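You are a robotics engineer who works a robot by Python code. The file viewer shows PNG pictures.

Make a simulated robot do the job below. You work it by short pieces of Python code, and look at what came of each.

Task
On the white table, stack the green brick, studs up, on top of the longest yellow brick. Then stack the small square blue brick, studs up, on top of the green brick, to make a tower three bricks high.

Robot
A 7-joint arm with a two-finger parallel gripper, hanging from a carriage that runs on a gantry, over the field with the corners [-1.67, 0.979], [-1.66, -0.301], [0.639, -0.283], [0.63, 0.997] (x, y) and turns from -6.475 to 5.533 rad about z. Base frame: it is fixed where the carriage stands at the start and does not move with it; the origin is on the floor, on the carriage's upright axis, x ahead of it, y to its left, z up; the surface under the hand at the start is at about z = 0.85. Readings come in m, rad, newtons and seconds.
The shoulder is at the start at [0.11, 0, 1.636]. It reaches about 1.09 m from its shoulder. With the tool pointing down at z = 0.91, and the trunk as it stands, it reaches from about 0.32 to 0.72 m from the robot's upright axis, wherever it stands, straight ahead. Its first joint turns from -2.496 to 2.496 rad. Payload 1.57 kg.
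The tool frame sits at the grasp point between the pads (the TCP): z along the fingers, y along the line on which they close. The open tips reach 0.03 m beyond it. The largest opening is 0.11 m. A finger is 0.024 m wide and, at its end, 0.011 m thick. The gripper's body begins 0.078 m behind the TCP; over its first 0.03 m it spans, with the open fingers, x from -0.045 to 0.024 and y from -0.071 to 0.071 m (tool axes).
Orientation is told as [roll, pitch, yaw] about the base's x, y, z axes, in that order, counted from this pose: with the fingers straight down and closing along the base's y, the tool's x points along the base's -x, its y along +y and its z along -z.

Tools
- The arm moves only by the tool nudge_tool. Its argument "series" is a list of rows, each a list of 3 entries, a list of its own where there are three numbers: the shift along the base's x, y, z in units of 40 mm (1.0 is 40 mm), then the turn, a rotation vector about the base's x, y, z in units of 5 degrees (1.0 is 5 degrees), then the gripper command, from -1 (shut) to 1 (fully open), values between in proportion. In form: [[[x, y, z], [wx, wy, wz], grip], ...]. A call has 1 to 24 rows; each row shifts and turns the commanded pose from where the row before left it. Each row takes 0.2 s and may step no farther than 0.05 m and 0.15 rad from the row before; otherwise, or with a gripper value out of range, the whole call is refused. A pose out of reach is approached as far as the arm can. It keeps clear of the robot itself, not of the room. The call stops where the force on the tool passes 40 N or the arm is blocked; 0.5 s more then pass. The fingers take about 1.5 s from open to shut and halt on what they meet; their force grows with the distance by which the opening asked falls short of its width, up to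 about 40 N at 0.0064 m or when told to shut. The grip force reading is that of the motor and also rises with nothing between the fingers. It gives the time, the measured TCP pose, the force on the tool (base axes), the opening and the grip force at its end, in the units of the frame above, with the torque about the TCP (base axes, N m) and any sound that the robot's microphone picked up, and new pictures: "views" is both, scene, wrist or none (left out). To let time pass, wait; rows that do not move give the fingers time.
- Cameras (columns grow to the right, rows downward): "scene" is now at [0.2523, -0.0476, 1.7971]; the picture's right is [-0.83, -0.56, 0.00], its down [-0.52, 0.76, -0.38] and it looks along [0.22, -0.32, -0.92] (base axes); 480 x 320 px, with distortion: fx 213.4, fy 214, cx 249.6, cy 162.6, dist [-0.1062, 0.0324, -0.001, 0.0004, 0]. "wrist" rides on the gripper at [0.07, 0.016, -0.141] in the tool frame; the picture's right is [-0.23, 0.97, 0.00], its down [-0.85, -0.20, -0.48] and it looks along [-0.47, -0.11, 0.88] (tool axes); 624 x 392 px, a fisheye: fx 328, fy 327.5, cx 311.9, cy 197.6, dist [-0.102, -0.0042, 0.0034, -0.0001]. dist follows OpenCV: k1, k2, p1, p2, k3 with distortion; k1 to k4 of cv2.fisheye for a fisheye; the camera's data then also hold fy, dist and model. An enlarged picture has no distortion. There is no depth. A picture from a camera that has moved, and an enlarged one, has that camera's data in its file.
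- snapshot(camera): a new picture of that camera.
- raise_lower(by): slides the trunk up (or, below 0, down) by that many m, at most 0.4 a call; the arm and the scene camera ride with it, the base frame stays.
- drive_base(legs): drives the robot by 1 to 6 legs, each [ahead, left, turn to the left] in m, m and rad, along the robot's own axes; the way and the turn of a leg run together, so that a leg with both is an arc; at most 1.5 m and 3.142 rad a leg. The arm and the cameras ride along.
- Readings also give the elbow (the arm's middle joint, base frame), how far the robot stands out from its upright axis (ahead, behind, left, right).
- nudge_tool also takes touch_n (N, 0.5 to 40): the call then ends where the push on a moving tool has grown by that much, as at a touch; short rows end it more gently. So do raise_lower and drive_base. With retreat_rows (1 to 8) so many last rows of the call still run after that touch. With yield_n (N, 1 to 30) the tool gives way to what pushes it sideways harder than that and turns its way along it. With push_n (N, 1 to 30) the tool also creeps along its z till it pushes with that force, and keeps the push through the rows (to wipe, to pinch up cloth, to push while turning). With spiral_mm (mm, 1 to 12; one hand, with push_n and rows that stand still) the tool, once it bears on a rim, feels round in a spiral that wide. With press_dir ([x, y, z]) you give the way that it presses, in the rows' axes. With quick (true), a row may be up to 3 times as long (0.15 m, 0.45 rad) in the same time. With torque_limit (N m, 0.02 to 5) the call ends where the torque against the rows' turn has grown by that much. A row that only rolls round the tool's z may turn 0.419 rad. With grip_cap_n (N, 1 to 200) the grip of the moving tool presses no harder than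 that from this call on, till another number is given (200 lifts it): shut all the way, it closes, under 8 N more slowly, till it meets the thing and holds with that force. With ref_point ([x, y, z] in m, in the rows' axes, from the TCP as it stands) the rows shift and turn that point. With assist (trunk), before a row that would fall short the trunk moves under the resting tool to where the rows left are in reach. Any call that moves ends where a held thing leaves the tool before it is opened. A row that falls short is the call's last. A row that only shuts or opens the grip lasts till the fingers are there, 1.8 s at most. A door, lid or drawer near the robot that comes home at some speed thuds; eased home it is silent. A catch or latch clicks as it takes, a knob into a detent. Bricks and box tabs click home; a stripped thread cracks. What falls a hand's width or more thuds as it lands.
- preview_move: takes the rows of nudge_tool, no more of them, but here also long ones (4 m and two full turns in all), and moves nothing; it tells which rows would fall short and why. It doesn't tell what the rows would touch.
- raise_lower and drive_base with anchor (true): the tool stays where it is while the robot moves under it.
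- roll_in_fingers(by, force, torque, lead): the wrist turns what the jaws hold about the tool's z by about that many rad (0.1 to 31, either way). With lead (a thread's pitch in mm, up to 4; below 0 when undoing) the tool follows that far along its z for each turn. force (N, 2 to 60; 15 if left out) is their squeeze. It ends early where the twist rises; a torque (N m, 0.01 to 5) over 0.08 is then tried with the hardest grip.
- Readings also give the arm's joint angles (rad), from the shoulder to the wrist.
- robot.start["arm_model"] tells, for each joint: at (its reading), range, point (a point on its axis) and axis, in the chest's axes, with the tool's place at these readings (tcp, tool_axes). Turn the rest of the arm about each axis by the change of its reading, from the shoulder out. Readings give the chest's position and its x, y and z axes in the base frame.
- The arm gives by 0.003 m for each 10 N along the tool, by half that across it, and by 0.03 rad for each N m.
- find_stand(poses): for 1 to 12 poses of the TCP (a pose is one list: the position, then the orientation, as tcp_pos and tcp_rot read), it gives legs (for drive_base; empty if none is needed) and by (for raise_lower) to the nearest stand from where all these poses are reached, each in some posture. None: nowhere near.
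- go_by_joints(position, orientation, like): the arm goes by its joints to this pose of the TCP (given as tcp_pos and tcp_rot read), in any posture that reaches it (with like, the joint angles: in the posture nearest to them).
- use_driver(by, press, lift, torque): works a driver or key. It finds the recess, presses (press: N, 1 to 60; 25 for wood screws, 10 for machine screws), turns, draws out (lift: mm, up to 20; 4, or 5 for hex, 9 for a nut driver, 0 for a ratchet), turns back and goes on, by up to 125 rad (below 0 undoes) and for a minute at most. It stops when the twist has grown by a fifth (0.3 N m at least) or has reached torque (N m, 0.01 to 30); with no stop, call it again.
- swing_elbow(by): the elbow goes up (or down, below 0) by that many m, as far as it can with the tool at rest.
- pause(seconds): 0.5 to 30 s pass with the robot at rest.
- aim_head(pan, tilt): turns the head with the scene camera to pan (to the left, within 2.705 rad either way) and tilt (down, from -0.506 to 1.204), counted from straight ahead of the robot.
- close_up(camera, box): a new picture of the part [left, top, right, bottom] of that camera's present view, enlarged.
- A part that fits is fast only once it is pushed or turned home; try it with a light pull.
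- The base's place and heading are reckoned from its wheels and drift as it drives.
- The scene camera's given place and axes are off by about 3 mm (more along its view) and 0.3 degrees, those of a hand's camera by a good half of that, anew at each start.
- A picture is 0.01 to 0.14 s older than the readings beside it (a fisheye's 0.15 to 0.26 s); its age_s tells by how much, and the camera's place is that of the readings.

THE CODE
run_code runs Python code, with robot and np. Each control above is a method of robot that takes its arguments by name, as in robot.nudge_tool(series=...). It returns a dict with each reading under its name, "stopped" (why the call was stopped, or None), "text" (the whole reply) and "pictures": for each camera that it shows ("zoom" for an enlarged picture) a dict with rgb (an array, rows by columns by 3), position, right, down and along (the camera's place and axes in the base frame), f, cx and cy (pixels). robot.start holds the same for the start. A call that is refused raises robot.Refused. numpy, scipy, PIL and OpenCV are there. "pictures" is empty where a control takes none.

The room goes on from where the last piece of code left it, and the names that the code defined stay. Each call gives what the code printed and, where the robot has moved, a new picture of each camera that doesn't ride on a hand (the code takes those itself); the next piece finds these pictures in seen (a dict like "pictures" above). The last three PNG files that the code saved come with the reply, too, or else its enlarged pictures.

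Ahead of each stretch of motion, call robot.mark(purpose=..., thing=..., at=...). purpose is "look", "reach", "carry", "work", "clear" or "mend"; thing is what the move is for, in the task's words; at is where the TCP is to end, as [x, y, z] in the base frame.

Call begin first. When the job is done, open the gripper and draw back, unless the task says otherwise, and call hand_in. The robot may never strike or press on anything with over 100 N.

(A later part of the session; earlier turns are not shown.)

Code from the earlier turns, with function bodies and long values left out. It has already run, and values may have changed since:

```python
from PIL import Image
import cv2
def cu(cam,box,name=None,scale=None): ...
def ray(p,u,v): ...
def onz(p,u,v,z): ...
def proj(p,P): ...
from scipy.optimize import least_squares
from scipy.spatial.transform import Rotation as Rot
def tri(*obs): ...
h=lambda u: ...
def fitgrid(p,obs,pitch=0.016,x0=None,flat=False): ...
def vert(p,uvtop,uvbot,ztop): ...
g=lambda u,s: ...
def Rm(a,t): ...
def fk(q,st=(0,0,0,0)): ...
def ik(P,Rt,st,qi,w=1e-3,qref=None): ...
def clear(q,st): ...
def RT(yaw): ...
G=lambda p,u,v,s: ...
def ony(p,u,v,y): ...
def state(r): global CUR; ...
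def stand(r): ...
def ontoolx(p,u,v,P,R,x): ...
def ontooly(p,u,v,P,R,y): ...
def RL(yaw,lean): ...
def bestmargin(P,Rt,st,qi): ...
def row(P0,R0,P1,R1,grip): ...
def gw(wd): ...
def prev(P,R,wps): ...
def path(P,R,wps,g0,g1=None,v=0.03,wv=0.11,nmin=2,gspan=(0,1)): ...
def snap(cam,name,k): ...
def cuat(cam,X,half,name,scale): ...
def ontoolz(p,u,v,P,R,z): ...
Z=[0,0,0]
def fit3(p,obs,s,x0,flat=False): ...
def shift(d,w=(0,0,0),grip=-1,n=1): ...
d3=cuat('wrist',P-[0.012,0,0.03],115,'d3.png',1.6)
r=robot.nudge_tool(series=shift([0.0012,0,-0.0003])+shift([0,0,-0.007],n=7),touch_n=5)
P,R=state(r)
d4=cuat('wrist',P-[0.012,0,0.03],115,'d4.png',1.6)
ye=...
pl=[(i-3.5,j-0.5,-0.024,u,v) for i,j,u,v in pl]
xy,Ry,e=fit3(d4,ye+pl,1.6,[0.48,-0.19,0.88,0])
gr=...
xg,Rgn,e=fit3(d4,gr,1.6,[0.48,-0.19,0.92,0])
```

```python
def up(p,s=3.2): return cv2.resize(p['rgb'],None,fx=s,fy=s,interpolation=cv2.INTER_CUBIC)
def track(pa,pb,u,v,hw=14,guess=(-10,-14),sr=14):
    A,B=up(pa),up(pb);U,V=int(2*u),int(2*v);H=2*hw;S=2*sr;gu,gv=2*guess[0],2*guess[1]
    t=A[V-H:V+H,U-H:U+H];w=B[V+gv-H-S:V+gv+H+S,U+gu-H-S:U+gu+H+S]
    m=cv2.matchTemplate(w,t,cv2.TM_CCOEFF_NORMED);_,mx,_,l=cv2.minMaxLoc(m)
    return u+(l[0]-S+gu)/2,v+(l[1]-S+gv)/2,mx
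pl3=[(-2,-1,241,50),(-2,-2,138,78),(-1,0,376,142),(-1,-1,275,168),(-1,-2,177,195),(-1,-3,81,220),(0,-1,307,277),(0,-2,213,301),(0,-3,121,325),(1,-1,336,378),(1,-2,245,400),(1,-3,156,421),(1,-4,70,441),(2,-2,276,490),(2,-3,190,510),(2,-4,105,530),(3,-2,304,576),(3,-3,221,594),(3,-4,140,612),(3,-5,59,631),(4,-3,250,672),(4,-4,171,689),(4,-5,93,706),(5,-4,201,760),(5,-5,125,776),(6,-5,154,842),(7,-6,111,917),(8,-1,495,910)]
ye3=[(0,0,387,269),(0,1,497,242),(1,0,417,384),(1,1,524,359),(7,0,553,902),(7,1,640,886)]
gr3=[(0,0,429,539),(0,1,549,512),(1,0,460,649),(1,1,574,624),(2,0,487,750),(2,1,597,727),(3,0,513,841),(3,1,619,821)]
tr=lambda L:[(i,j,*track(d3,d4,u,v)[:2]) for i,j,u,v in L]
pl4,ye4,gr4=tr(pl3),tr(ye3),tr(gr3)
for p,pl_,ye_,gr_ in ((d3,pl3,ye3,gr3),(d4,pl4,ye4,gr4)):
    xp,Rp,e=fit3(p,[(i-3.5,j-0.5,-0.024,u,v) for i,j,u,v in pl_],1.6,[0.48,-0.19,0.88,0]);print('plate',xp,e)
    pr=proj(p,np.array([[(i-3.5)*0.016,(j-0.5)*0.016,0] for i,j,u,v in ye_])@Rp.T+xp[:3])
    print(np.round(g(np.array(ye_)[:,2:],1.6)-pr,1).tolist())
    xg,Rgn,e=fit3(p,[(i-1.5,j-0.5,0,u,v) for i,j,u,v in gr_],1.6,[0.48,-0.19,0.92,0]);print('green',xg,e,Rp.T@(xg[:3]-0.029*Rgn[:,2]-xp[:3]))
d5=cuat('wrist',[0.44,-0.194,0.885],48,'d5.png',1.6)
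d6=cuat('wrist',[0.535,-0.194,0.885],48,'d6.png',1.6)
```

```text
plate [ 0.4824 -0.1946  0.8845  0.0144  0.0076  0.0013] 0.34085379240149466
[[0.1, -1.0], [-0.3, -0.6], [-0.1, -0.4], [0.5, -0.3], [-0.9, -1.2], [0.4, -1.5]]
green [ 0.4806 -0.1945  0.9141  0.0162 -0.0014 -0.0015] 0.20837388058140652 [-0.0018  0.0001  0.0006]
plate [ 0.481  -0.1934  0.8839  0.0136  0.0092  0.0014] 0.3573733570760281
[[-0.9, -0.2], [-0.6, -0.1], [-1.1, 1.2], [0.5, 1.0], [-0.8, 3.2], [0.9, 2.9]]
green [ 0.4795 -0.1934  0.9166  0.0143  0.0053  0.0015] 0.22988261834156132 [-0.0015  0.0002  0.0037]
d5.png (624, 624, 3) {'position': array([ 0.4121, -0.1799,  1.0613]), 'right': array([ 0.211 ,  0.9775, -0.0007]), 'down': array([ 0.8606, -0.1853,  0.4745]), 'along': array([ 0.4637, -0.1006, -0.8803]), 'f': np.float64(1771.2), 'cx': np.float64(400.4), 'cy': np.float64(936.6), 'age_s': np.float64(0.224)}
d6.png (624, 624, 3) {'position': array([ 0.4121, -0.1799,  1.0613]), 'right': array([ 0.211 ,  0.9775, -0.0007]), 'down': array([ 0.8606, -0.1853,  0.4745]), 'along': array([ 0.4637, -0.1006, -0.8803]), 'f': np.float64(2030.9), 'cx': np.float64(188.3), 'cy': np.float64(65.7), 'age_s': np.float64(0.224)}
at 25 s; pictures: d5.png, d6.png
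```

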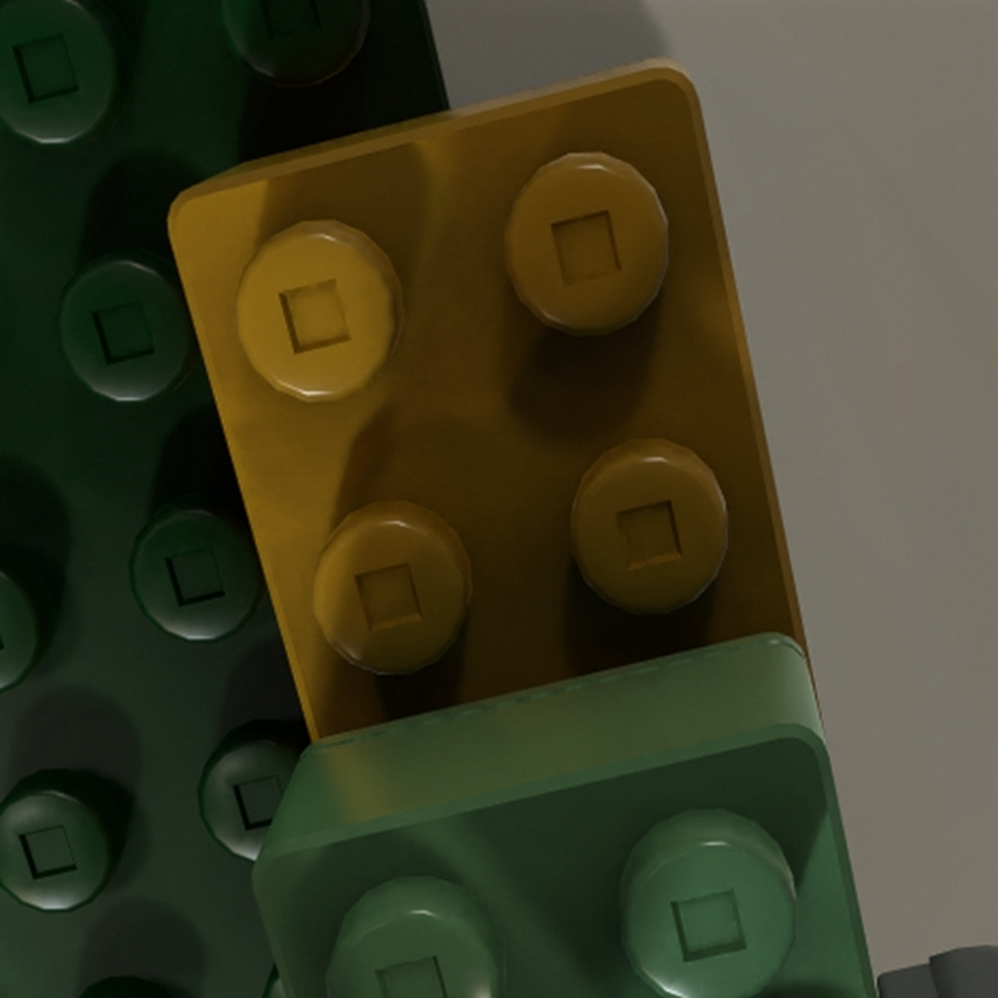

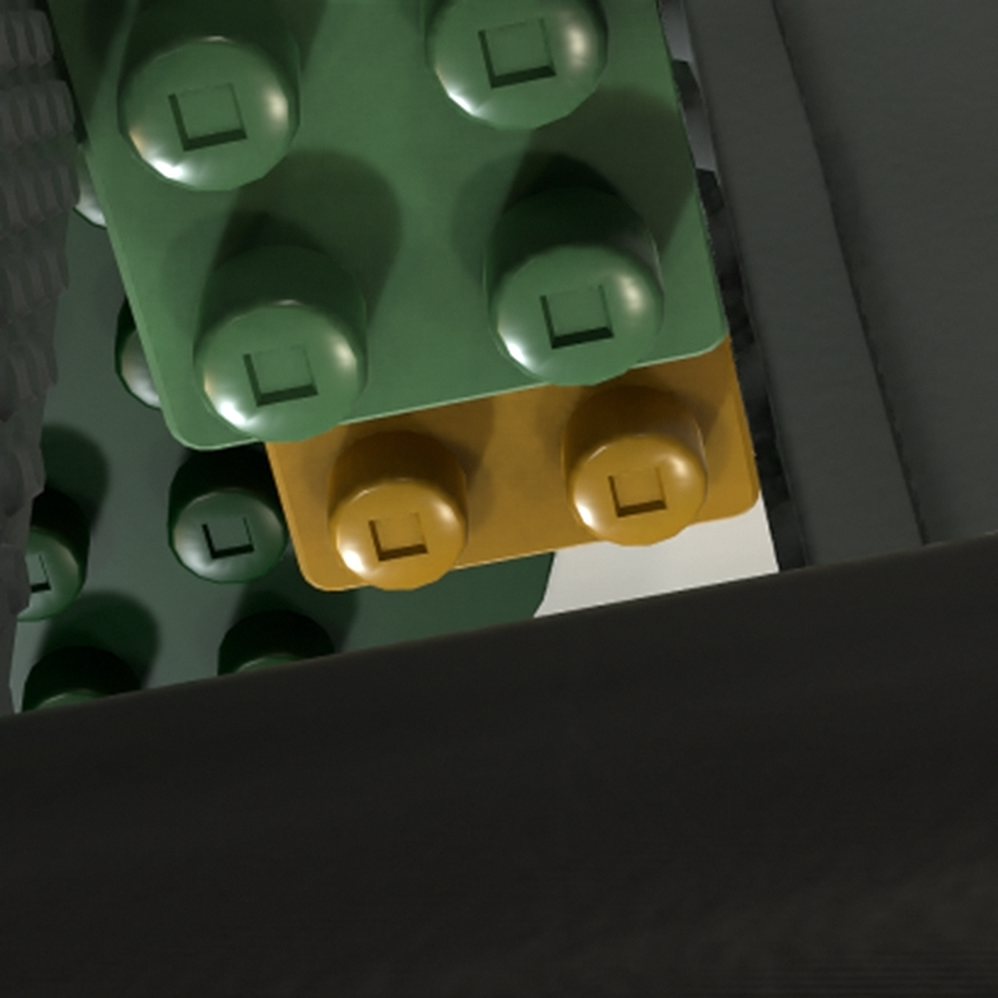

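```python
print([k for k in r.keys()])
ye=[(i-3.5,j-0.5,0,u,v) for i,j,u,v in [(0,0,315,316),(0,1,586,248),(1,0,387,596),(1,1,649,533)]]
x5,R5,e=fit3(d5,ye,1.6,[0.48,-0.19,0.88,0],True);print(x5,e)
for dz in (-0.002,0,0.002):
    print(dz,[Rm('z',0.0138).T@(onz(*G(d5,u,v,1.6),x5[2]+dz)-x5[:3]) for u,v in [(330,738),(750,637)]])
for dz in (0.023,0.025,0.026):
    print(dz,[Rm('z',0.0138).T@(onz(*G(d5,u,v,1.6),x5[2]+dz)-x5[:3]) for u,v in [(248,858),(822,718)]])
print([Rm('z',0.0138).T@(onz(*G(d6,u,v,1.6),x5[2])-x5[:3]) for u,v in [(399,535),(638,491)]])
# joint fit of the green studs in both enlargements
def fitmulti(sets,x0):
    def res(x):
        Rr=Rot.from_euler('xyz',[x[4],x[5],x[3]]).as_matrix();out=[]
        for p,obs,s in sets:
            L=np.array([[i*0.016,j*0.016,z] for i,j,z,u,v in obs]);U=g(np.array([[u,v] for i,j,z,u,v in obs],float),s)
            out.append((proj(p,L@Rr.T+x[:3])-U).ravel())
        return np.concatenate(out)
    q=least_squares(res,np.r_[x0,0,0]);return q.x,np.sqrt(np.mean(q.fun**2))
print('green',fitmulti([(d5,[(-1.5,0.5,0,708,924)],1.6),(d6,[(0.5,-0.5,0,207,118),(0.5,0.5,0,517,53),(1.5,-0.5,0,280,374),(1.5,0.5,0,577,317)],1.6)],[0.48,-0.19,0.92,0]))
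print('yellow',fitmulti([(d5,ye,1.6),(d6,[(3.5,-0.5,0,399,535),(3.5,0.5,0,638,491)],1.6)],[0.48,-0.19,0.88,0]))
```

```text
['stopped', 'text', 'clock', 'tcp_pos', 'tcp_rot', 'force', 'ft_torque', 'grip_width', 'grip_force', 'joint angles', 'elbow', "joints allow a turn about the tool's z of", 'trunk travel left (down, up)', 'robot x, y, heading', 'stands out', 'chest position', 'chest axes', 'head pan, tilt', 'stops so far', 'stopped in row 2', 'pictures']
[ 0.481  -0.1933  0.8859  0.0125] 0.4162287313424535
-0.002 [array([-0.0322, -0.014 , -0.002 ]), array([-0.0324,  0.0127, -0.002 ])]
0 [array([-0.0326, -0.0137,  0.    ]), array([-0.0328,  0.0127,  0.    ])]
0.002 [array([-0.0331, -0.0134,  0.002 ]), array([-0.0332,  0.0127,  0.002 ])]
0.023 [array([-0.0321, -0.0161,  0.023 ]), array([-0.0325,  0.0158,  0.023 ])]
0.025 [array([-0.0326, -0.0157,  0.025 ]), array([-0.033 ,  0.0158,  0.025 ])]
0.026 [array([-0.0329, -0.0155,  0.026 ]), array([-0.0332,  0.0158,  0.026 ])]
[array([ 0.0562, -0.0079,  0.    ]), array([0.0563, 0.0081, 0.    ])]
green (array([ 0.4796, -0.1934,  0.917 ,  0.0173,  0.0006,  0.008 ]), np.float64(0.28815649502360013))
yellow (array([ 0.481 , -0.1932,  0.8861,  0.0138,  0.0024, -0.0028]), np.float64(0.36589801979855585))
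at 25 s; pictures: none, as the robot has not moved
```

```python
r=robot.nudge_tool(series=shift([0.001,0,0])+[[Z,Z,-1]]*5,push_n=6);P,R=state(r);print(r['text'])
d7=cuat('wrist',P-[0.012,0,0.03],115,'d7.png',1.6)
```

```text
clock: 26.9
tcp_pos: [0.4836, -0.1954, 0.9181]
tcp_rot: [0.0, 0.004, 0.017]
force: [0.2, -0.1, 0.3]
mean force: [-0.57, 0.36, 5.54]
ft_torque: [0.01, 0.02, -0.01]
grip_width: 0.031
grip_force: 39.8
joint angles: [-1.103, -0.222, 0.058, 0.581, 0.094, -0.553, 0.951]
elbow: [0.3629, -0.3728, 1.225]
joints allow a turn about the tool's z of: [3.316, -5.061]
trunk travel left (down, up): [-0.592, 0.003]
robot x, y, heading: [0.2872, -0.274, -0.217]
stands out: [0.344, 0.14, 0.185, 0.238]
chest position: [0.2896, -0.275, 1.6538]
chest axes: [[0.9768, -0.214, 0.0], [0.214, 0.9768, 0.0], [0.0, 0.0, 1.0]]
head pan, tilt: [-0.974, 1.178]
stops so far: 1, the hardest at 62 N
d7.png (624, 624, 3) {'position': array([ 0.4135, -0.18  ,  1.059 ]), 'right': array([0.2099, 0.9777, 0.0002]), 'down': array([ 0.8611, -0.1849,  0.4738]), 'along': array([ 0.4632, -0.0992, -0.8806]), 'f': np.float64(730.5), 'cx': np.float64(335.6), 'cy': np.float64(460.7), 'age_s': np.float64(0.246)}
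at 28 s; pictures: scene, d7.png
```

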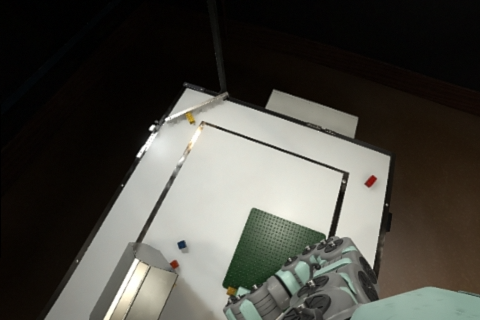

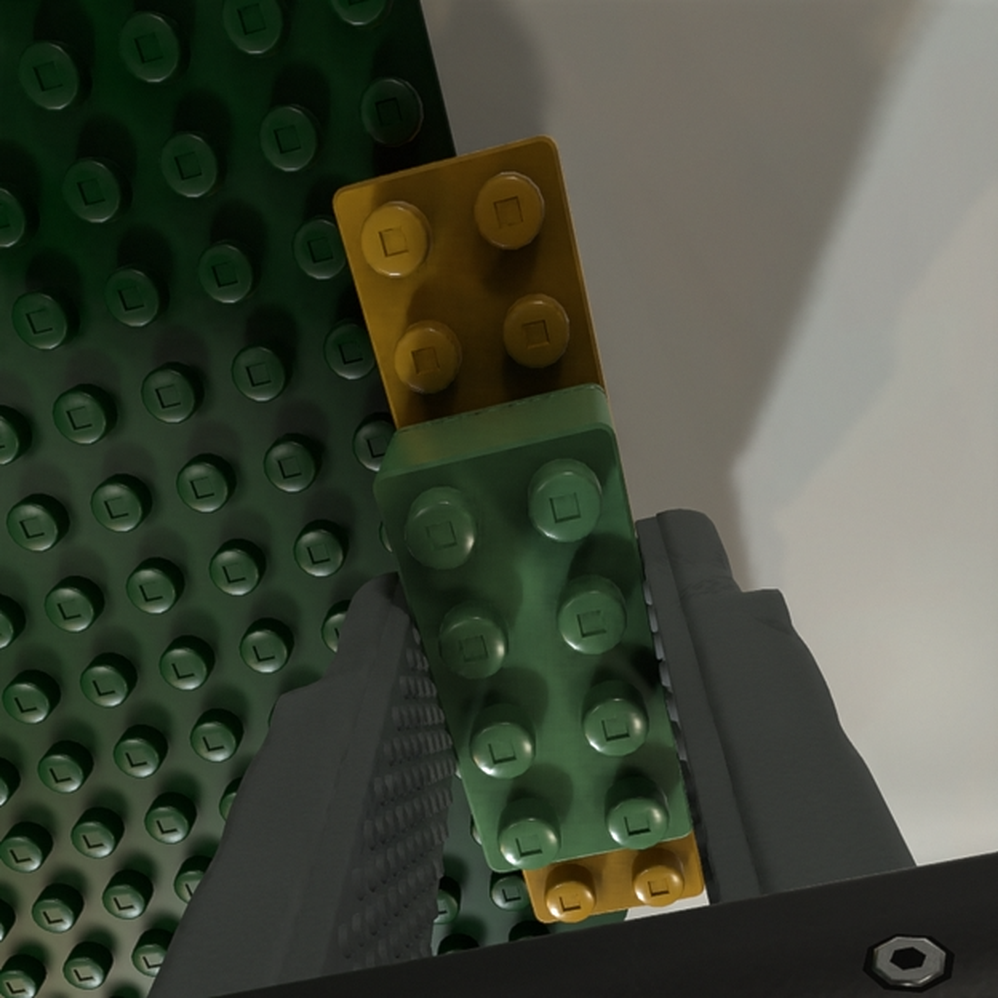

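```python
def analyse(pb,ref=None,show=True):
    pa,pl_,ye_,gr_=ref or (d4,pl4,ye4,gr4)
    gu=int(round((pb['cx']-pa['cx'])*1.6));gv=int(round((pb['cy']-pa['cy'])*1.6))
    def tr(L):
        out=[]
        for i,j,u,v in L:
            try:
                uu,vv,m=track(pa,pb,round(u*2)/2,round(v*2)/2,hw=18,guess=(gu,gv),sr=22)
                if m>0.8: out.append((i,j,uu,vv))
            except Exception as ex: pass
        return out
    pl_,ye_,gr_=tr(pl_),tr(ye_),tr(gr_)
    xp,Rp,e=fit3(pb,[(i-3.5,j-0.5,-0.024,u,v) for i,j,u,v in pl_],1.6,[0.48,-0.19,0.88,0]);print('plate',len(pl_),xp,round(e,2))
    xy,Ry,e=fit3(pb,[(i-3.5,j-0.5,0,u,v) for i,j,u,v in ye_],1.6,[0.48,-0.19,0.88,0]);print('yellow',len(ye_),xy,round(e,2),'rel plate',xy[:3]-xp[:3])
    xg,Rgn,e=fit3(pb,[(i-1.5,j-0.5,0,u,v) for i,j,u,v in gr_],1.6,[0.48,-0.19,0.92,0]);print('green',len(gr_),xg,round(e,2),'rel yellow',xg[:3]-xy[:3],'rel cam',xg[:3]-pb['position'])
    return pb,pl_,ye_,gr_
A3=analyse(d3);A4=analyse(d4);A7=analyse(d7)
d8=cuat('wrist',P-[0.012,0,0.03],115,'d8.png',1.6);A8=analyse(d8,A7)
```

```text
plate 28 [ 0.4824 -0.1946  0.8844  0.0144  0.0076  0.0013] 0.36
yellow 6 [ 0.4822 -0.1946  0.8848  0.0134  0.0067  0.0125] 0.35 rel plate [-0.0002  0.      0.0003]
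green 8 [ 0.4807 -0.1945  0.9139  0.0161 -0.0003 -0.0029] 0.25 rel yellow [-0.0015  0.      0.0291] rel cam [ 0.0681 -0.0133 -0.1465]
plate 27 [ 0.481  -0.1934  0.884   0.0139  0.0099  0.0013] 0.34
yellow 6 [ 0.4807 -0.1934  0.8864  0.0124  0.0078  0.0108] 0.36 rel plate [-0.0003  0.      0.0024]
green 8 [ 0.4795 -0.1934  0.9166  0.0143  0.0053  0.0015] 0.23 rel yellow [-0.0012 -0.      0.0302] rel cam [ 0.0674 -0.0135 -0.1447]
plate 27 [ 0.4811 -0.193   0.884   0.0176  0.0138  0.0027] 0.37
yellow 6 [ 0.4805 -0.1935  0.8888  0.0161  0.0263  0.    ] 0.37 rel plate [-0.0006 -0.0004  0.0048]
green 7 [ 0.4809 -0.1933  0.9174  0.0152  0.0032  0.0058] 0.27 rel yellow [0.0004 0.0001 0.0286] rel cam [ 0.0674 -0.0133 -0.1416]
d8.png (624, 624, 3) {'position': array([ 0.4136, -0.1798,  1.0586]), 'right': array([ 0.2101,  0.9777, -0.0014]), 'down': array([ 0.8611, -0.1844,  0.474 ]), 'along': array([ 0.4631, -0.1007, -0.8805]), 'f': np.float64(730.5), 'cx': np.float64(327.6), 'cy': np.float64(460.9), 'age_s': np.float64(0.251)}
plate 27 [ 0.4813 -0.1928  0.8842  0.0179  0.011   0.0012] 0.38
yellow 6 [ 0.4804 -0.1939  0.8893  0.0167  0.0559 -0.0122] 0.38 rel plate [-0.001  -0.0012  0.0051]
green 7 [ 0.481  -0.1933  0.9178  0.0143 -0.0045  0.0049] 0.31 rel yellow [0.0007 0.0006 0.0286] rel cam [ 0.0674 -0.0135 -0.1408]
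at 29 s; pictures: d8.png
```

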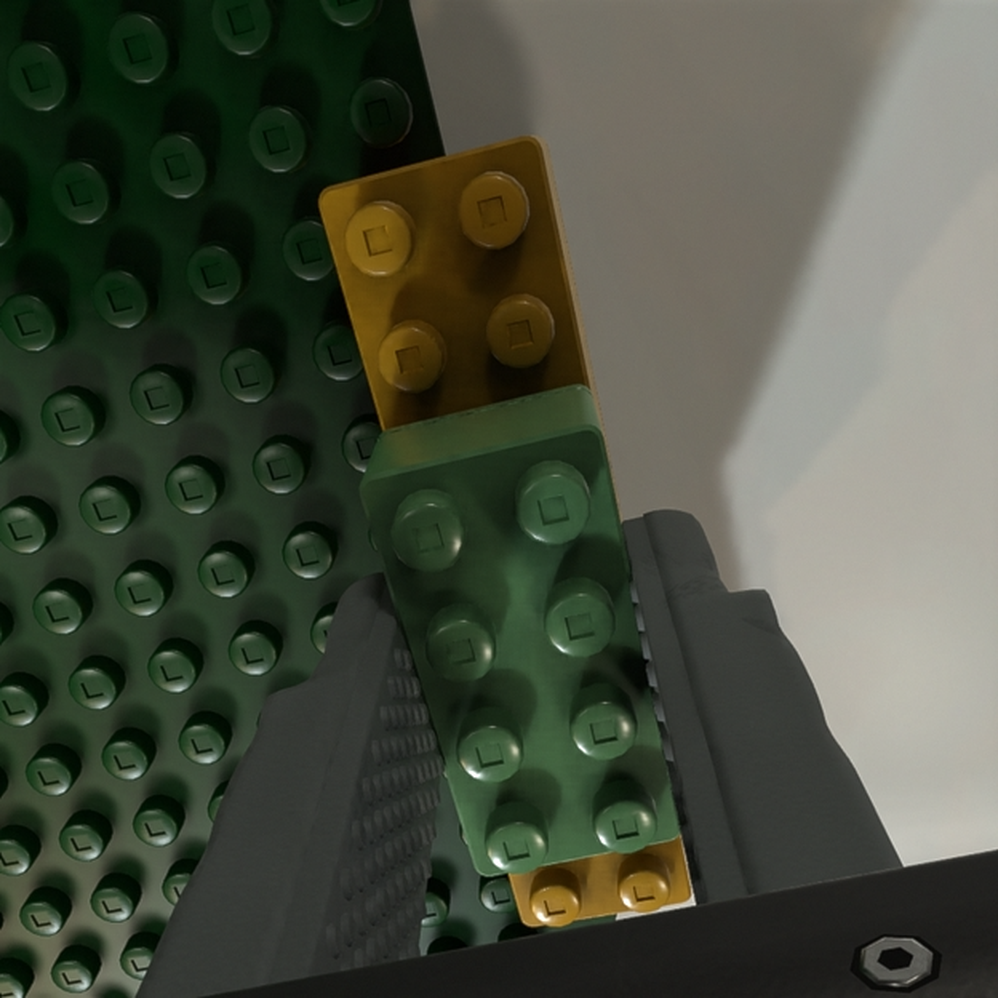

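```python
import io,contextlib
def quiet(f,*a,**k):
    with contextlib.redirect_stdout(io.StringIO()): return f(*a,**k)
pw=robot.snapshot(camera='wrist')['pictures']['wrist'];u,v=proj(pw,P-[0.012,0,0.03])[0];BOX=[float(u-115),float(v-115),float(u+115),float(v+115)]
d9=quiet(cu,'wrist',BOX,'d9.png',1.6)
r=robot.pause(seconds=0.5);P,R=state(r);print(r['text'])
d10=quiet(cu,'wrist',BOX,'d10.png',1.6)
d11=quiet(cu,'scene',[205,275,265,315],'d11.png',2.5)
A9=analyse(d9,A8);A10=analyse(d10,A8)
```

```text
clock: 29.3
tcp_pos: [0.4839, -0.1955, 0.9181]
tcp_rot: [-0.006, 0.015, 0.019]
force: [-0.7, -0.6, 0.6]
mean force: [-0.26, -0.21, 2.3]
ft_torque: [-0.01, 0.03, 0.02]
grip_width: 0.031
grip_force: 39.9
joint angles: [-1.101, -0.218, 0.058, 0.579, 0.099, -0.559, 0.948]
elbow: [0.3652, -0.3718, 1.2246]
trunk travel left (down, up): [-0.592, 0.003]
robot x, y, heading: [0.2872, -0.274, -0.217]
stands out: [0.344, 0.14, 0.188, 0.235]
chest position: [0.2897, -0.2749, 1.6539]
chest axes: [[0.9768, -0.214, 0.0002], [0.214, 0.9768, 0.0002], [-0.0002, -0.0001, 1.0]]
head pan, tilt: [-0.974, 1.178]
stops so far: 1, the hardest at 62 N
plate 27 [ 0.4813 -0.1928  0.8842  0.0179  0.011   0.0012] 0.38
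yellow 6 [ 0.4804 -0.1939  0.8893  0.0167  0.0559 -0.0122] 0.38 rel plate [-0.001  -0.0012  0.0051]
green 7 [ 0.481  -0.1933  0.9178  0.0143 -0.0045  0.0049] 0.31 rel yellow [0.0007 0.0006 0.0286] rel cam [ 0.0674 -0.0135 -0.1408]
plate 27 [ 0.4815 -0.1929  0.8834  0.0191  0.0163 -0.0061] 0.42
yellow 6 [ 0.4795 -0.1945  0.8884  0.0161  0.0656 -0.0551] 0.37 rel plate [-0.002  -0.0016  0.0049]
green 7 [ 0.481  -0.1941  0.9164  0.0154 -0.0052  0.0118] 0.27 rel yellow [0.0014 0.0005 0.0281] rel cam [ 0.0677 -0.0136 -0.1412]
at 30 s; pictures: scene, d9.png, d10.png, d11.png
```

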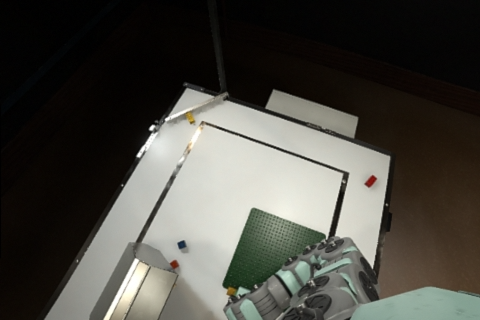

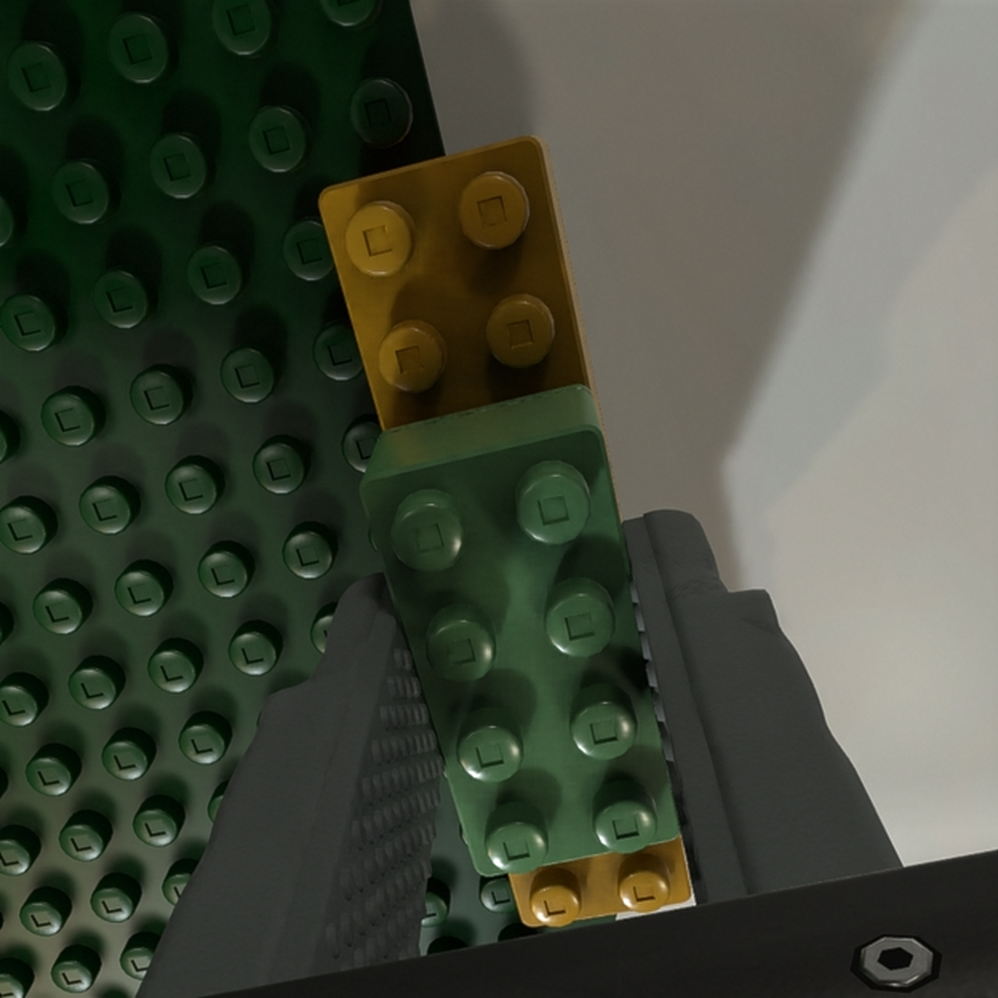

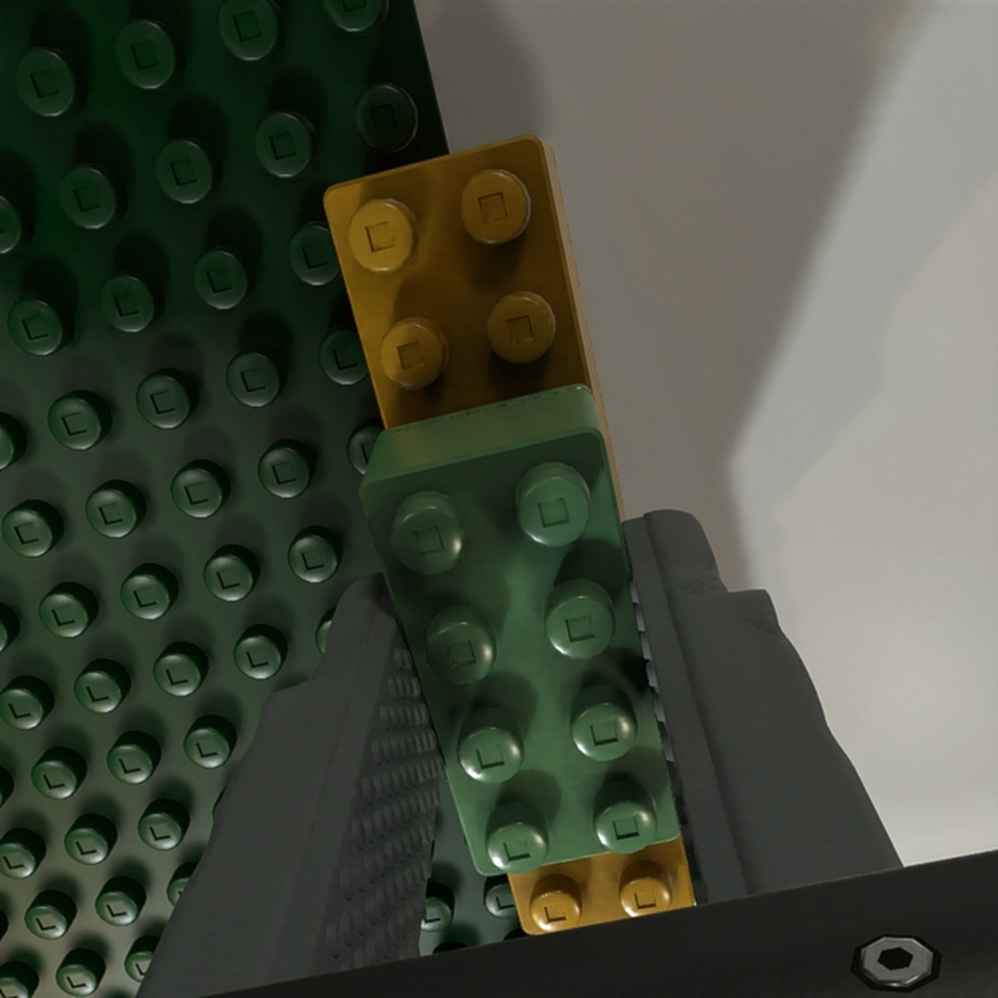

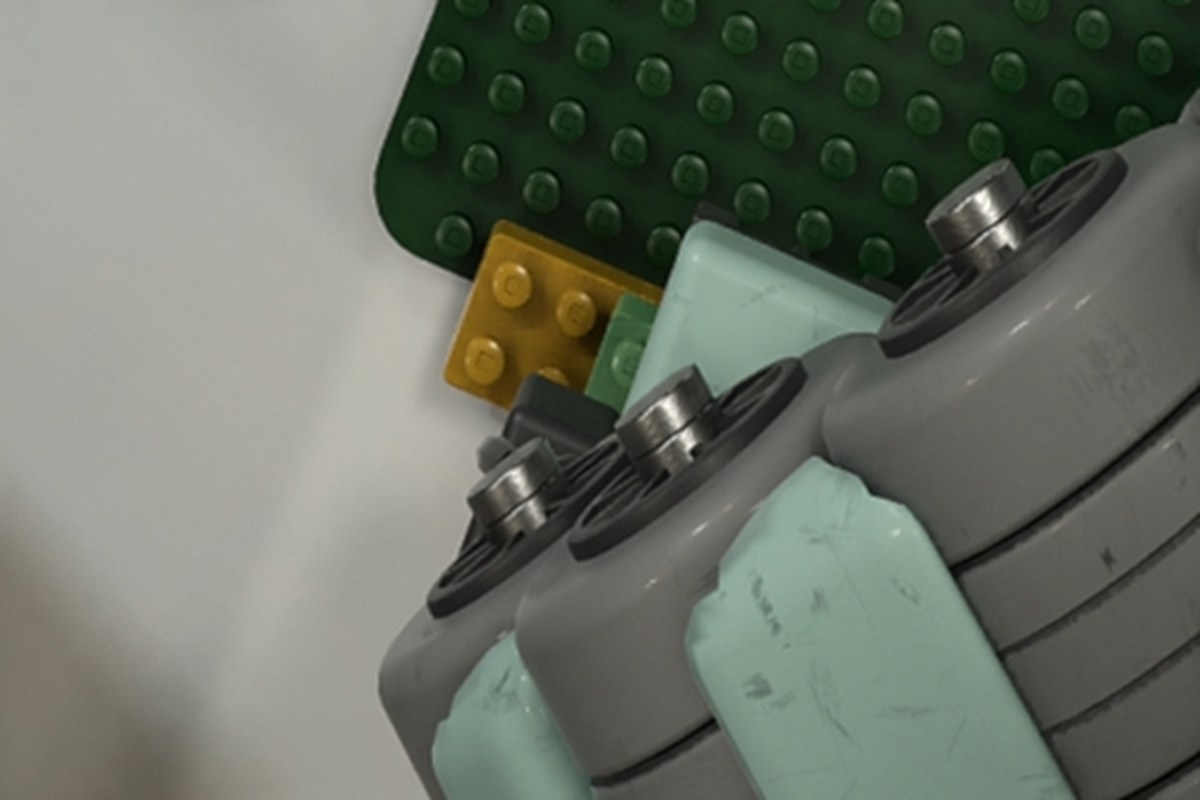

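```python
import time
S=[]
for k in range(6):
    time.sleep(0.2);S.append(quiet(cu,'wrist',BOX))
for p in S:
    analyse(p,A8);print()
Image.fromarray(np.vstack([np.hstack([p['rgb'][40:620,150:480] for p in S[:3]]),np.hstack([p['rgb'][40:620,150:480] for p in S[3:]])])).save('ser.png')
```

```text
plate 27 [ 0.4817 -0.1933  0.884   0.0191  0.0105 -0.0045] 0.41
yellow 6 [ 0.4801 -0.1945  0.8891  0.0167  0.0478 -0.0372] 0.37 rel plate [-0.0016 -0.0011  0.0051]
green 7 [ 0.4808 -0.1943  0.9171  0.016  -0.0054  0.0173] 0.28 rel yellow [0.0007 0.0002 0.028 ] rel cam [ 0.0676 -0.0137 -0.1407]

plate 27 [ 0.4817 -0.1933  0.884   0.019   0.0105 -0.0041] 0.41
yellow 6 [ 0.4801 -0.1945  0.8891  0.0167  0.0478 -0.0372] 0.37 rel plate [-0.0016 -0.0012  0.0051]
green 7 [ 0.4808 -0.1943  0.9171  0.016  -0.0054  0.0173] 0.28 rel yellow [0.0007 0.0002 0.028 ] rel cam [ 0.0676 -0.0137 -0.1407]

plate 27 [ 0.4817 -0.1933  0.884   0.019   0.0105 -0.0041] 0.41
yellow 6 [ 0.4801 -0.1945  0.8891  0.0167  0.0478 -0.0372] 0.37 rel plate [-0.0016 -0.0012  0.0051]
green 7 [ 0.4808 -0.1943  0.9171  0.016  -0.0054  0.0173] 0.28 rel yellow [0.0007 0.0002 0.028 ] rel cam [ 0.0676 -0.0137 -0.1407]

plate 27 [ 0.4817 -0.1933  0.884   0.019   0.0103 -0.0043] 0.41
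yellow 6 [ 0.4801 -0.1945  0.8891  0.0167  0.0478 -0.0372] 0.37 rel plate [-0.0016 -0.0011  0.0051]
green 7 [ 0.4808 -0.1943  0.9171  0.016  -0.0054  0.0173] 0.28 rel yellow [0.0007 0.0002 0.028 ] rel cam [ 0.0676 -0.0137 -0.1407]

plate 27 [ 0.4817 -0.1933  0.884   0.019   0.0105 -0.0041] 0.41
yellow 6 [ 0.4801 -0.1945  0.8891  0.0167  0.0478 -0.0372] 0.37 rel plate [-0.0016 -0.0012  0.0051]
green 7 [ 0.4808 -0.1943  0.9171  0.016  -0.0054  0.0173] 0.28 rel yellow [0.0007 0.0002 0.028 ] rel cam [ 0.0676 -0.0137 -0.1407]

plate 27 [ 0.4817 -0.1933  0.884   0.019   0.0103 -0.0043] 0.41
yellow 6 [ 0.4801 -0.1945  0.8891  0.0167  0.0478 -0.0372] 0.37 rel plate [-0.0016 -0.0011  0.0051]
green 7 [ 0.4808 -0.1943  0.9171  0.016  -0.0054  0.0173] 0.28 rel yellow [0.0007 0.0002 0.028 ] rel cam [ 0.0676 -0.0137 -0.1407]
at 30 s; pictures: ser.png
```

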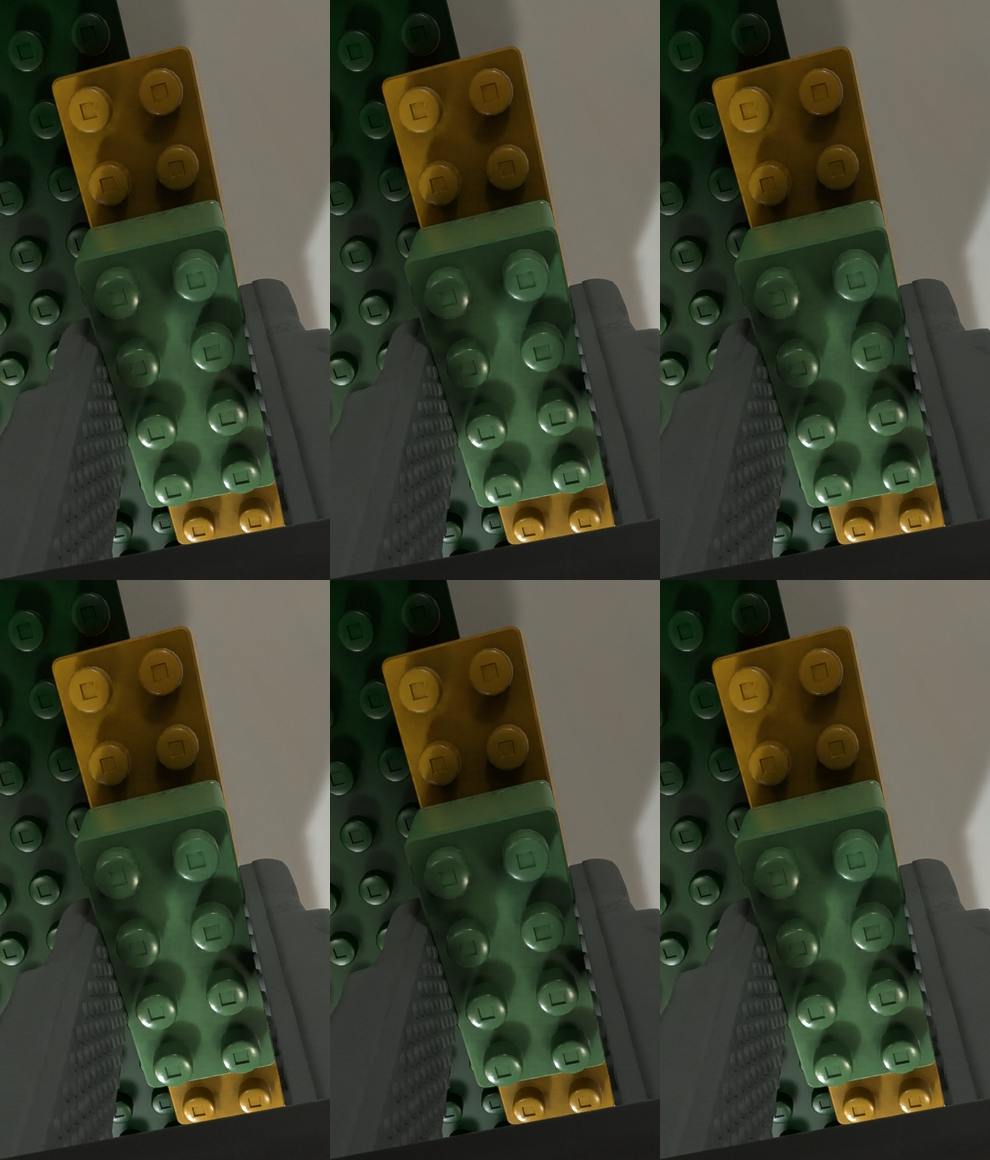

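```python
robot.mark(purpose='work',thing='green brick onto the longest yellow brick',at=[0.4838,-0.195,0.909])
r=robot.nudge_tool(series=[[Z,Z,-1]]*7,push_n=16);P,R=state(r);print(r['text'])
d12=quiet(cu,'wrist',BOX,'d12.png',1.6);A12=analyse(d12,A8)
```

```text
clock: 31.1
tcp_pos: [0.482, -0.1935, 0.9128]
tcp_rot: [-0.003, 0.005, 0.017]
force: [0.4, -0.3, 0.0]
mean force: [-0.69, -0.53, 7.45]
ft_torque: [0.02, 0.03, -0.03]
grip_width: 0.031
grip_force: 40.0
joint angles: [-1.117, -0.22, 0.054, 0.576, 0.087, -0.548, 0.956]
elbow: [0.3635, -0.374, 1.2212]
joints allow a turn about the tool's z of: [3.316, -5.061]
trunk travel left (down, up): [-0.592, 0.003]
robot x, y, heading: [0.2872, -0.274, -0.217]
stands out: [0.344, 0.14, 0.186, 0.236]
chest position: [0.2896, -0.2749, 1.6538]
chest axes: [[0.9768, -0.214, 0.0], [0.214, 0.9768, 0.0001], [0.0, -0.0001, 1.0]]
head pan, tilt: [-0.974, 1.178]
stops so far: 2, the hardest at 62 N
stopped in row 5: the force on the tool passed its limit at 50 N (the readings are from after the stop); the commanded pose is now the measured one
plate 27 [ 0.4822 -0.1914  0.8855  0.0183  0.0136  0.0025] 0.46
yellow 4 [ 0.4804 -0.1925  0.8907  0.0198  0.0751 -0.0438] 0.35 rel plate [-0.0018 -0.0011  0.0053]
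green 7 [ 0.4814 -0.1925  0.9181  0.0163 -0.0032  0.0165] 0.3 rel yellow [0.001  0.0001 0.0273] rel cam [ 0.0674 -0.0142 -0.1364]
at 31 s; hardest force stop 50 N; pictures: scene, d12.png
```

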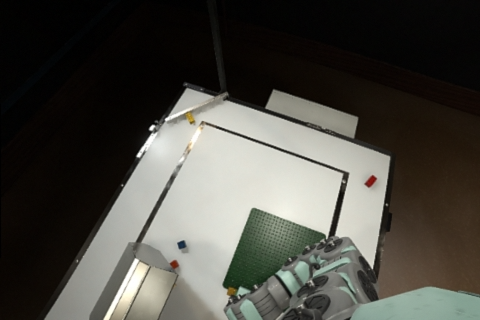

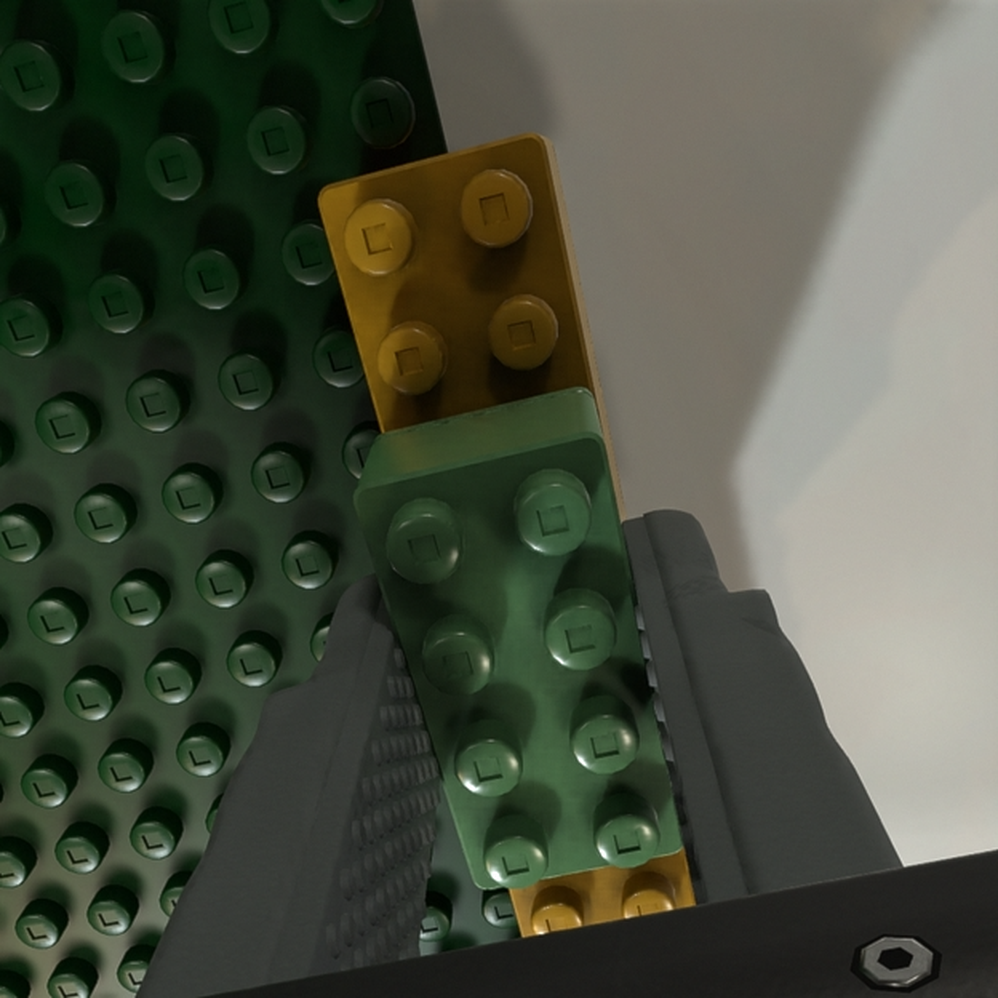

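```python
robot.mark(purpose='mend',thing='longest yellow brick',at=[0.482,-0.193,0.898])
r=robot.nudge_tool(series=[[Z,Z,gw(0.040)],[Z,Z,gw(0.040)]]);P,R=state(r);print(r['text'])
d13=quiet(cu,'wrist',BOX,'d13.png',1.6);A13=analyse(d13,A12)
d14=quiet(cu,'scene',[205,275,265,315],'d14.png',2.5)
```

```text
clock: 32.4
tcp_pos: [0.4828, -0.1952, 0.9114]
tcp_rot: [-0.003, 0.004, 0.017]
force: [-0.5, -0.1, -0.1]
mean force: [-0.3, -0.08, 0.61]
ft_torque: [0.05, -0.04, 0.03]
grip_width: 0.0399
grip_force: 0.0
joint angles: [-1.117, -0.218, 0.054, 0.574, 0.087, -0.548, 0.955]
elbow: [0.3617, -0.3738, 1.2257]
joints allow a turn about the tool's z of: [3.316, -5.061]
trunk travel left (down, up): [-0.592, 0.003]
robot x, y, heading: [0.2872, -0.274, -0.217]
stands out: [0.344, 0.14, 0.186, 0.236]
chest position: [0.2896, -0.275, 1.6539]
chest axes: [[0.9768, -0.214, 0.0], [0.214, 0.9768, 0.0001], [0.0, 0.0, 1.0]]
head pan, tilt: [-0.974, 1.178]
stops so far: 2, the hardest at 62 N
plate 26 [ 0.482  -0.1918  0.8846  0.0174  0.0103  0.0021] 0.5
yellow 3 [ 0.4791 -0.1923  0.8862  0.0273  0.0755  0.1408] 0.0 rel plate [-0.0029 -0.0005  0.0016]
green 6 [ 0.4813 -0.1928  0.9182  0.016  -0.0123  0.0424] 0.32 rel yellow [ 0.0022 -0.0005  0.032 ] rel cam [ 0.0674 -0.0139 -0.1354]
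at 32 s; pictures: scene, d13.png, d14.png
```

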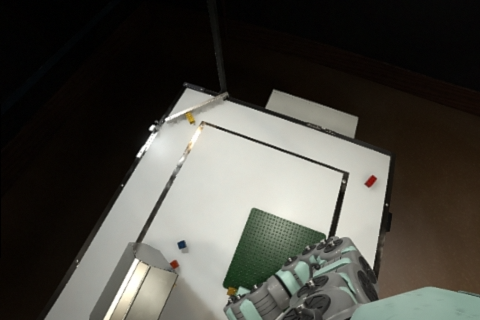

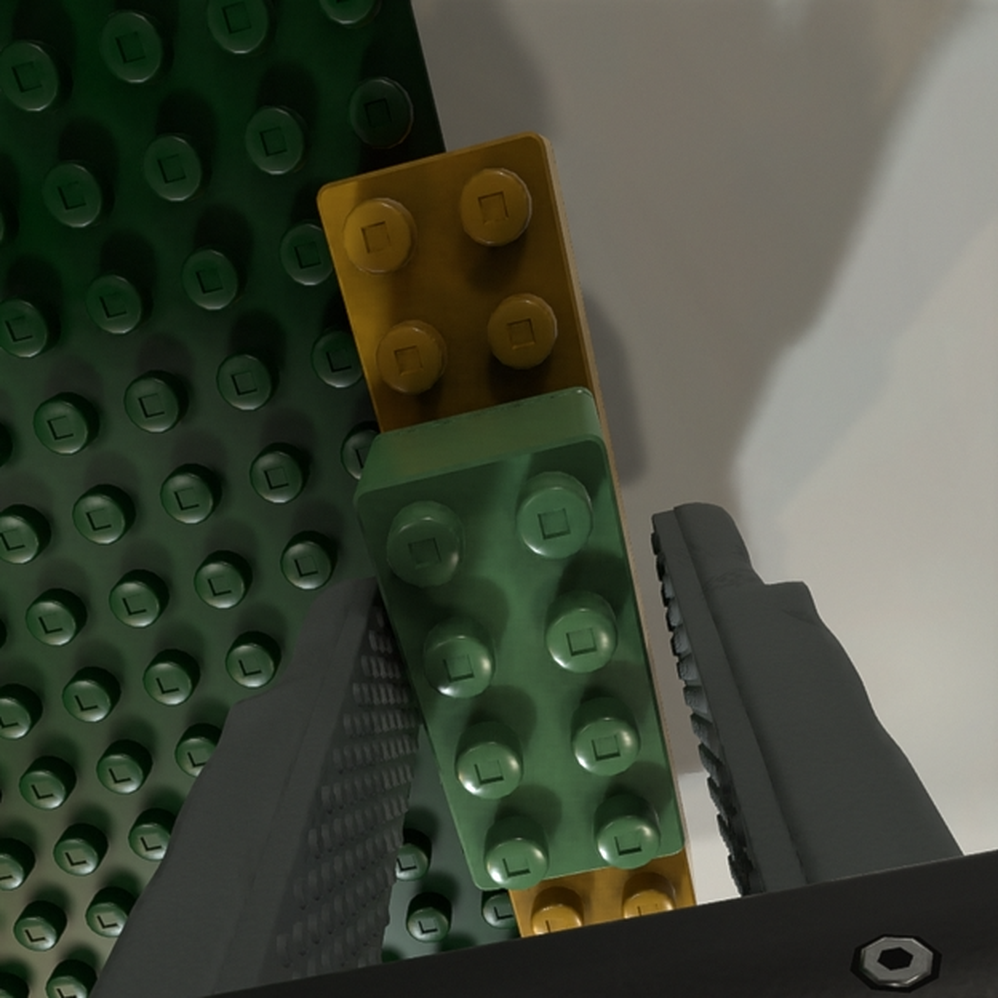

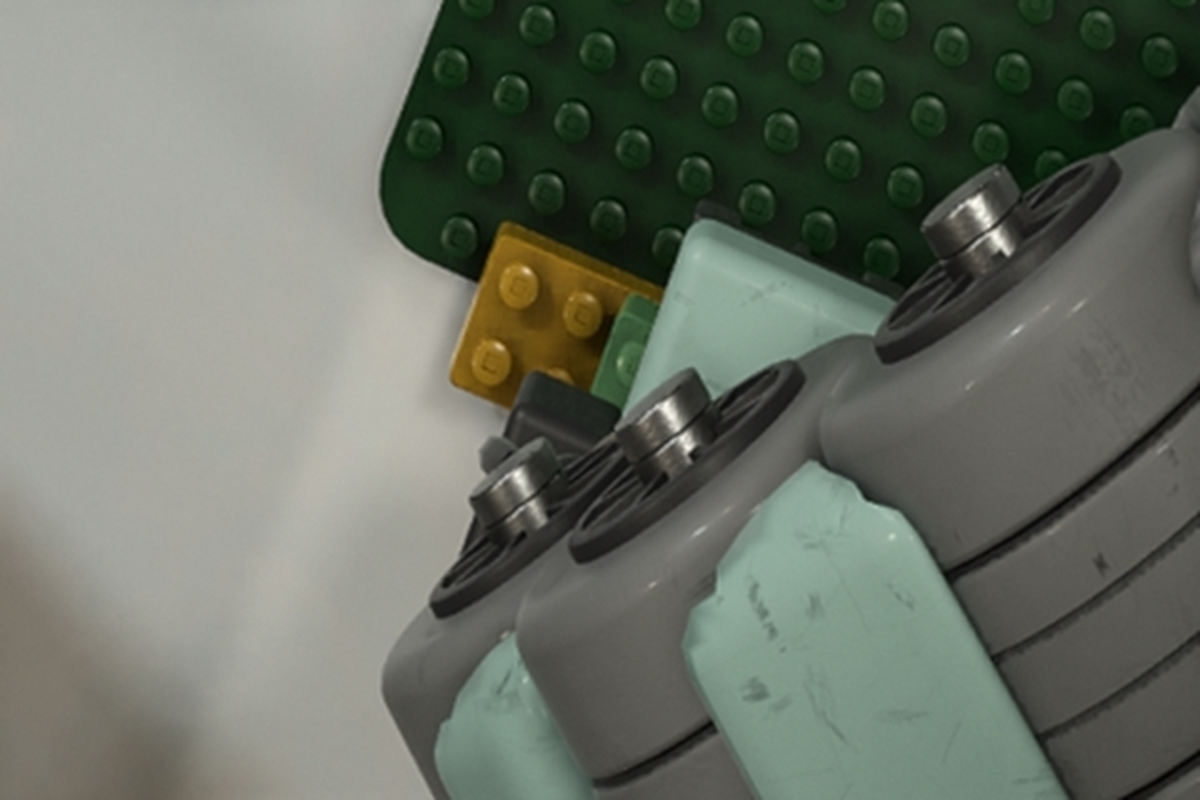

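```python
r=robot.nudge_tool(series=shift([0,0.0006,-0.014],grip=gw(0.040),n=4),touch_n=6);P,R=state(r);print(r['tcp_pos'],r['force'],r['stopped'])
if not r['stopped']:
    r=robot.nudge_tool(series=[[Z,Z,-1],[Z,Z,-1],[Z,Z,-1]],grip_cap_n=30);P,R=state(r);print(r['text'])
BOX2=[BOX[0]-8,BOX[1]-4,BOX[2]+8,BOX[3]+12]
d15=quiet(cu,'wrist',BOX,'d15.png',1.6)
d16=quiet(cu,'scene',[205,275,265,315],'d16.png',2.5)
```

```text
[0.4821, -0.1931, 0.8979] [-0.4, 0.5, -0.9] None
clock: 35.1
tcp_pos: [0.4824, -0.1934, 0.8984]
tcp_rot: [-0.007, 0.005, 0.017]
force: [-0.5, -0.5, 4.1]
mean force: [-0.12, 0.03, 0.84]
ft_torque: [-0.18, 0.01, 0.02]
grip_width: 0.0318
grip_force: 28.8
joint angles: [-1.131, -0.211, 0.047, 0.557, 0.077, -0.532, 0.956]
elbow: [0.3635, -0.3678, 1.2165]
joints allow a turn about the tool's z of: [3.491, -5.236]
trunk travel left (down, up): [-0.592, 0.003]
robot x, y, heading: [0.2872, -0.274, -0.217]
stands out: [0.344, 0.14, 0.187, 0.232]
chest position: [0.2896, -0.275, 1.6539]
chest axes: [[0.9768, -0.214, 0.0], [0.214, 0.9768, 0.0], [0.0, 0.0, 1.0]]
head pan, tilt: [-0.974, 1.178]
stops so far: 2, the hardest at 62 N
at 35 s; pictures: scene, d15.png, d16.png
```

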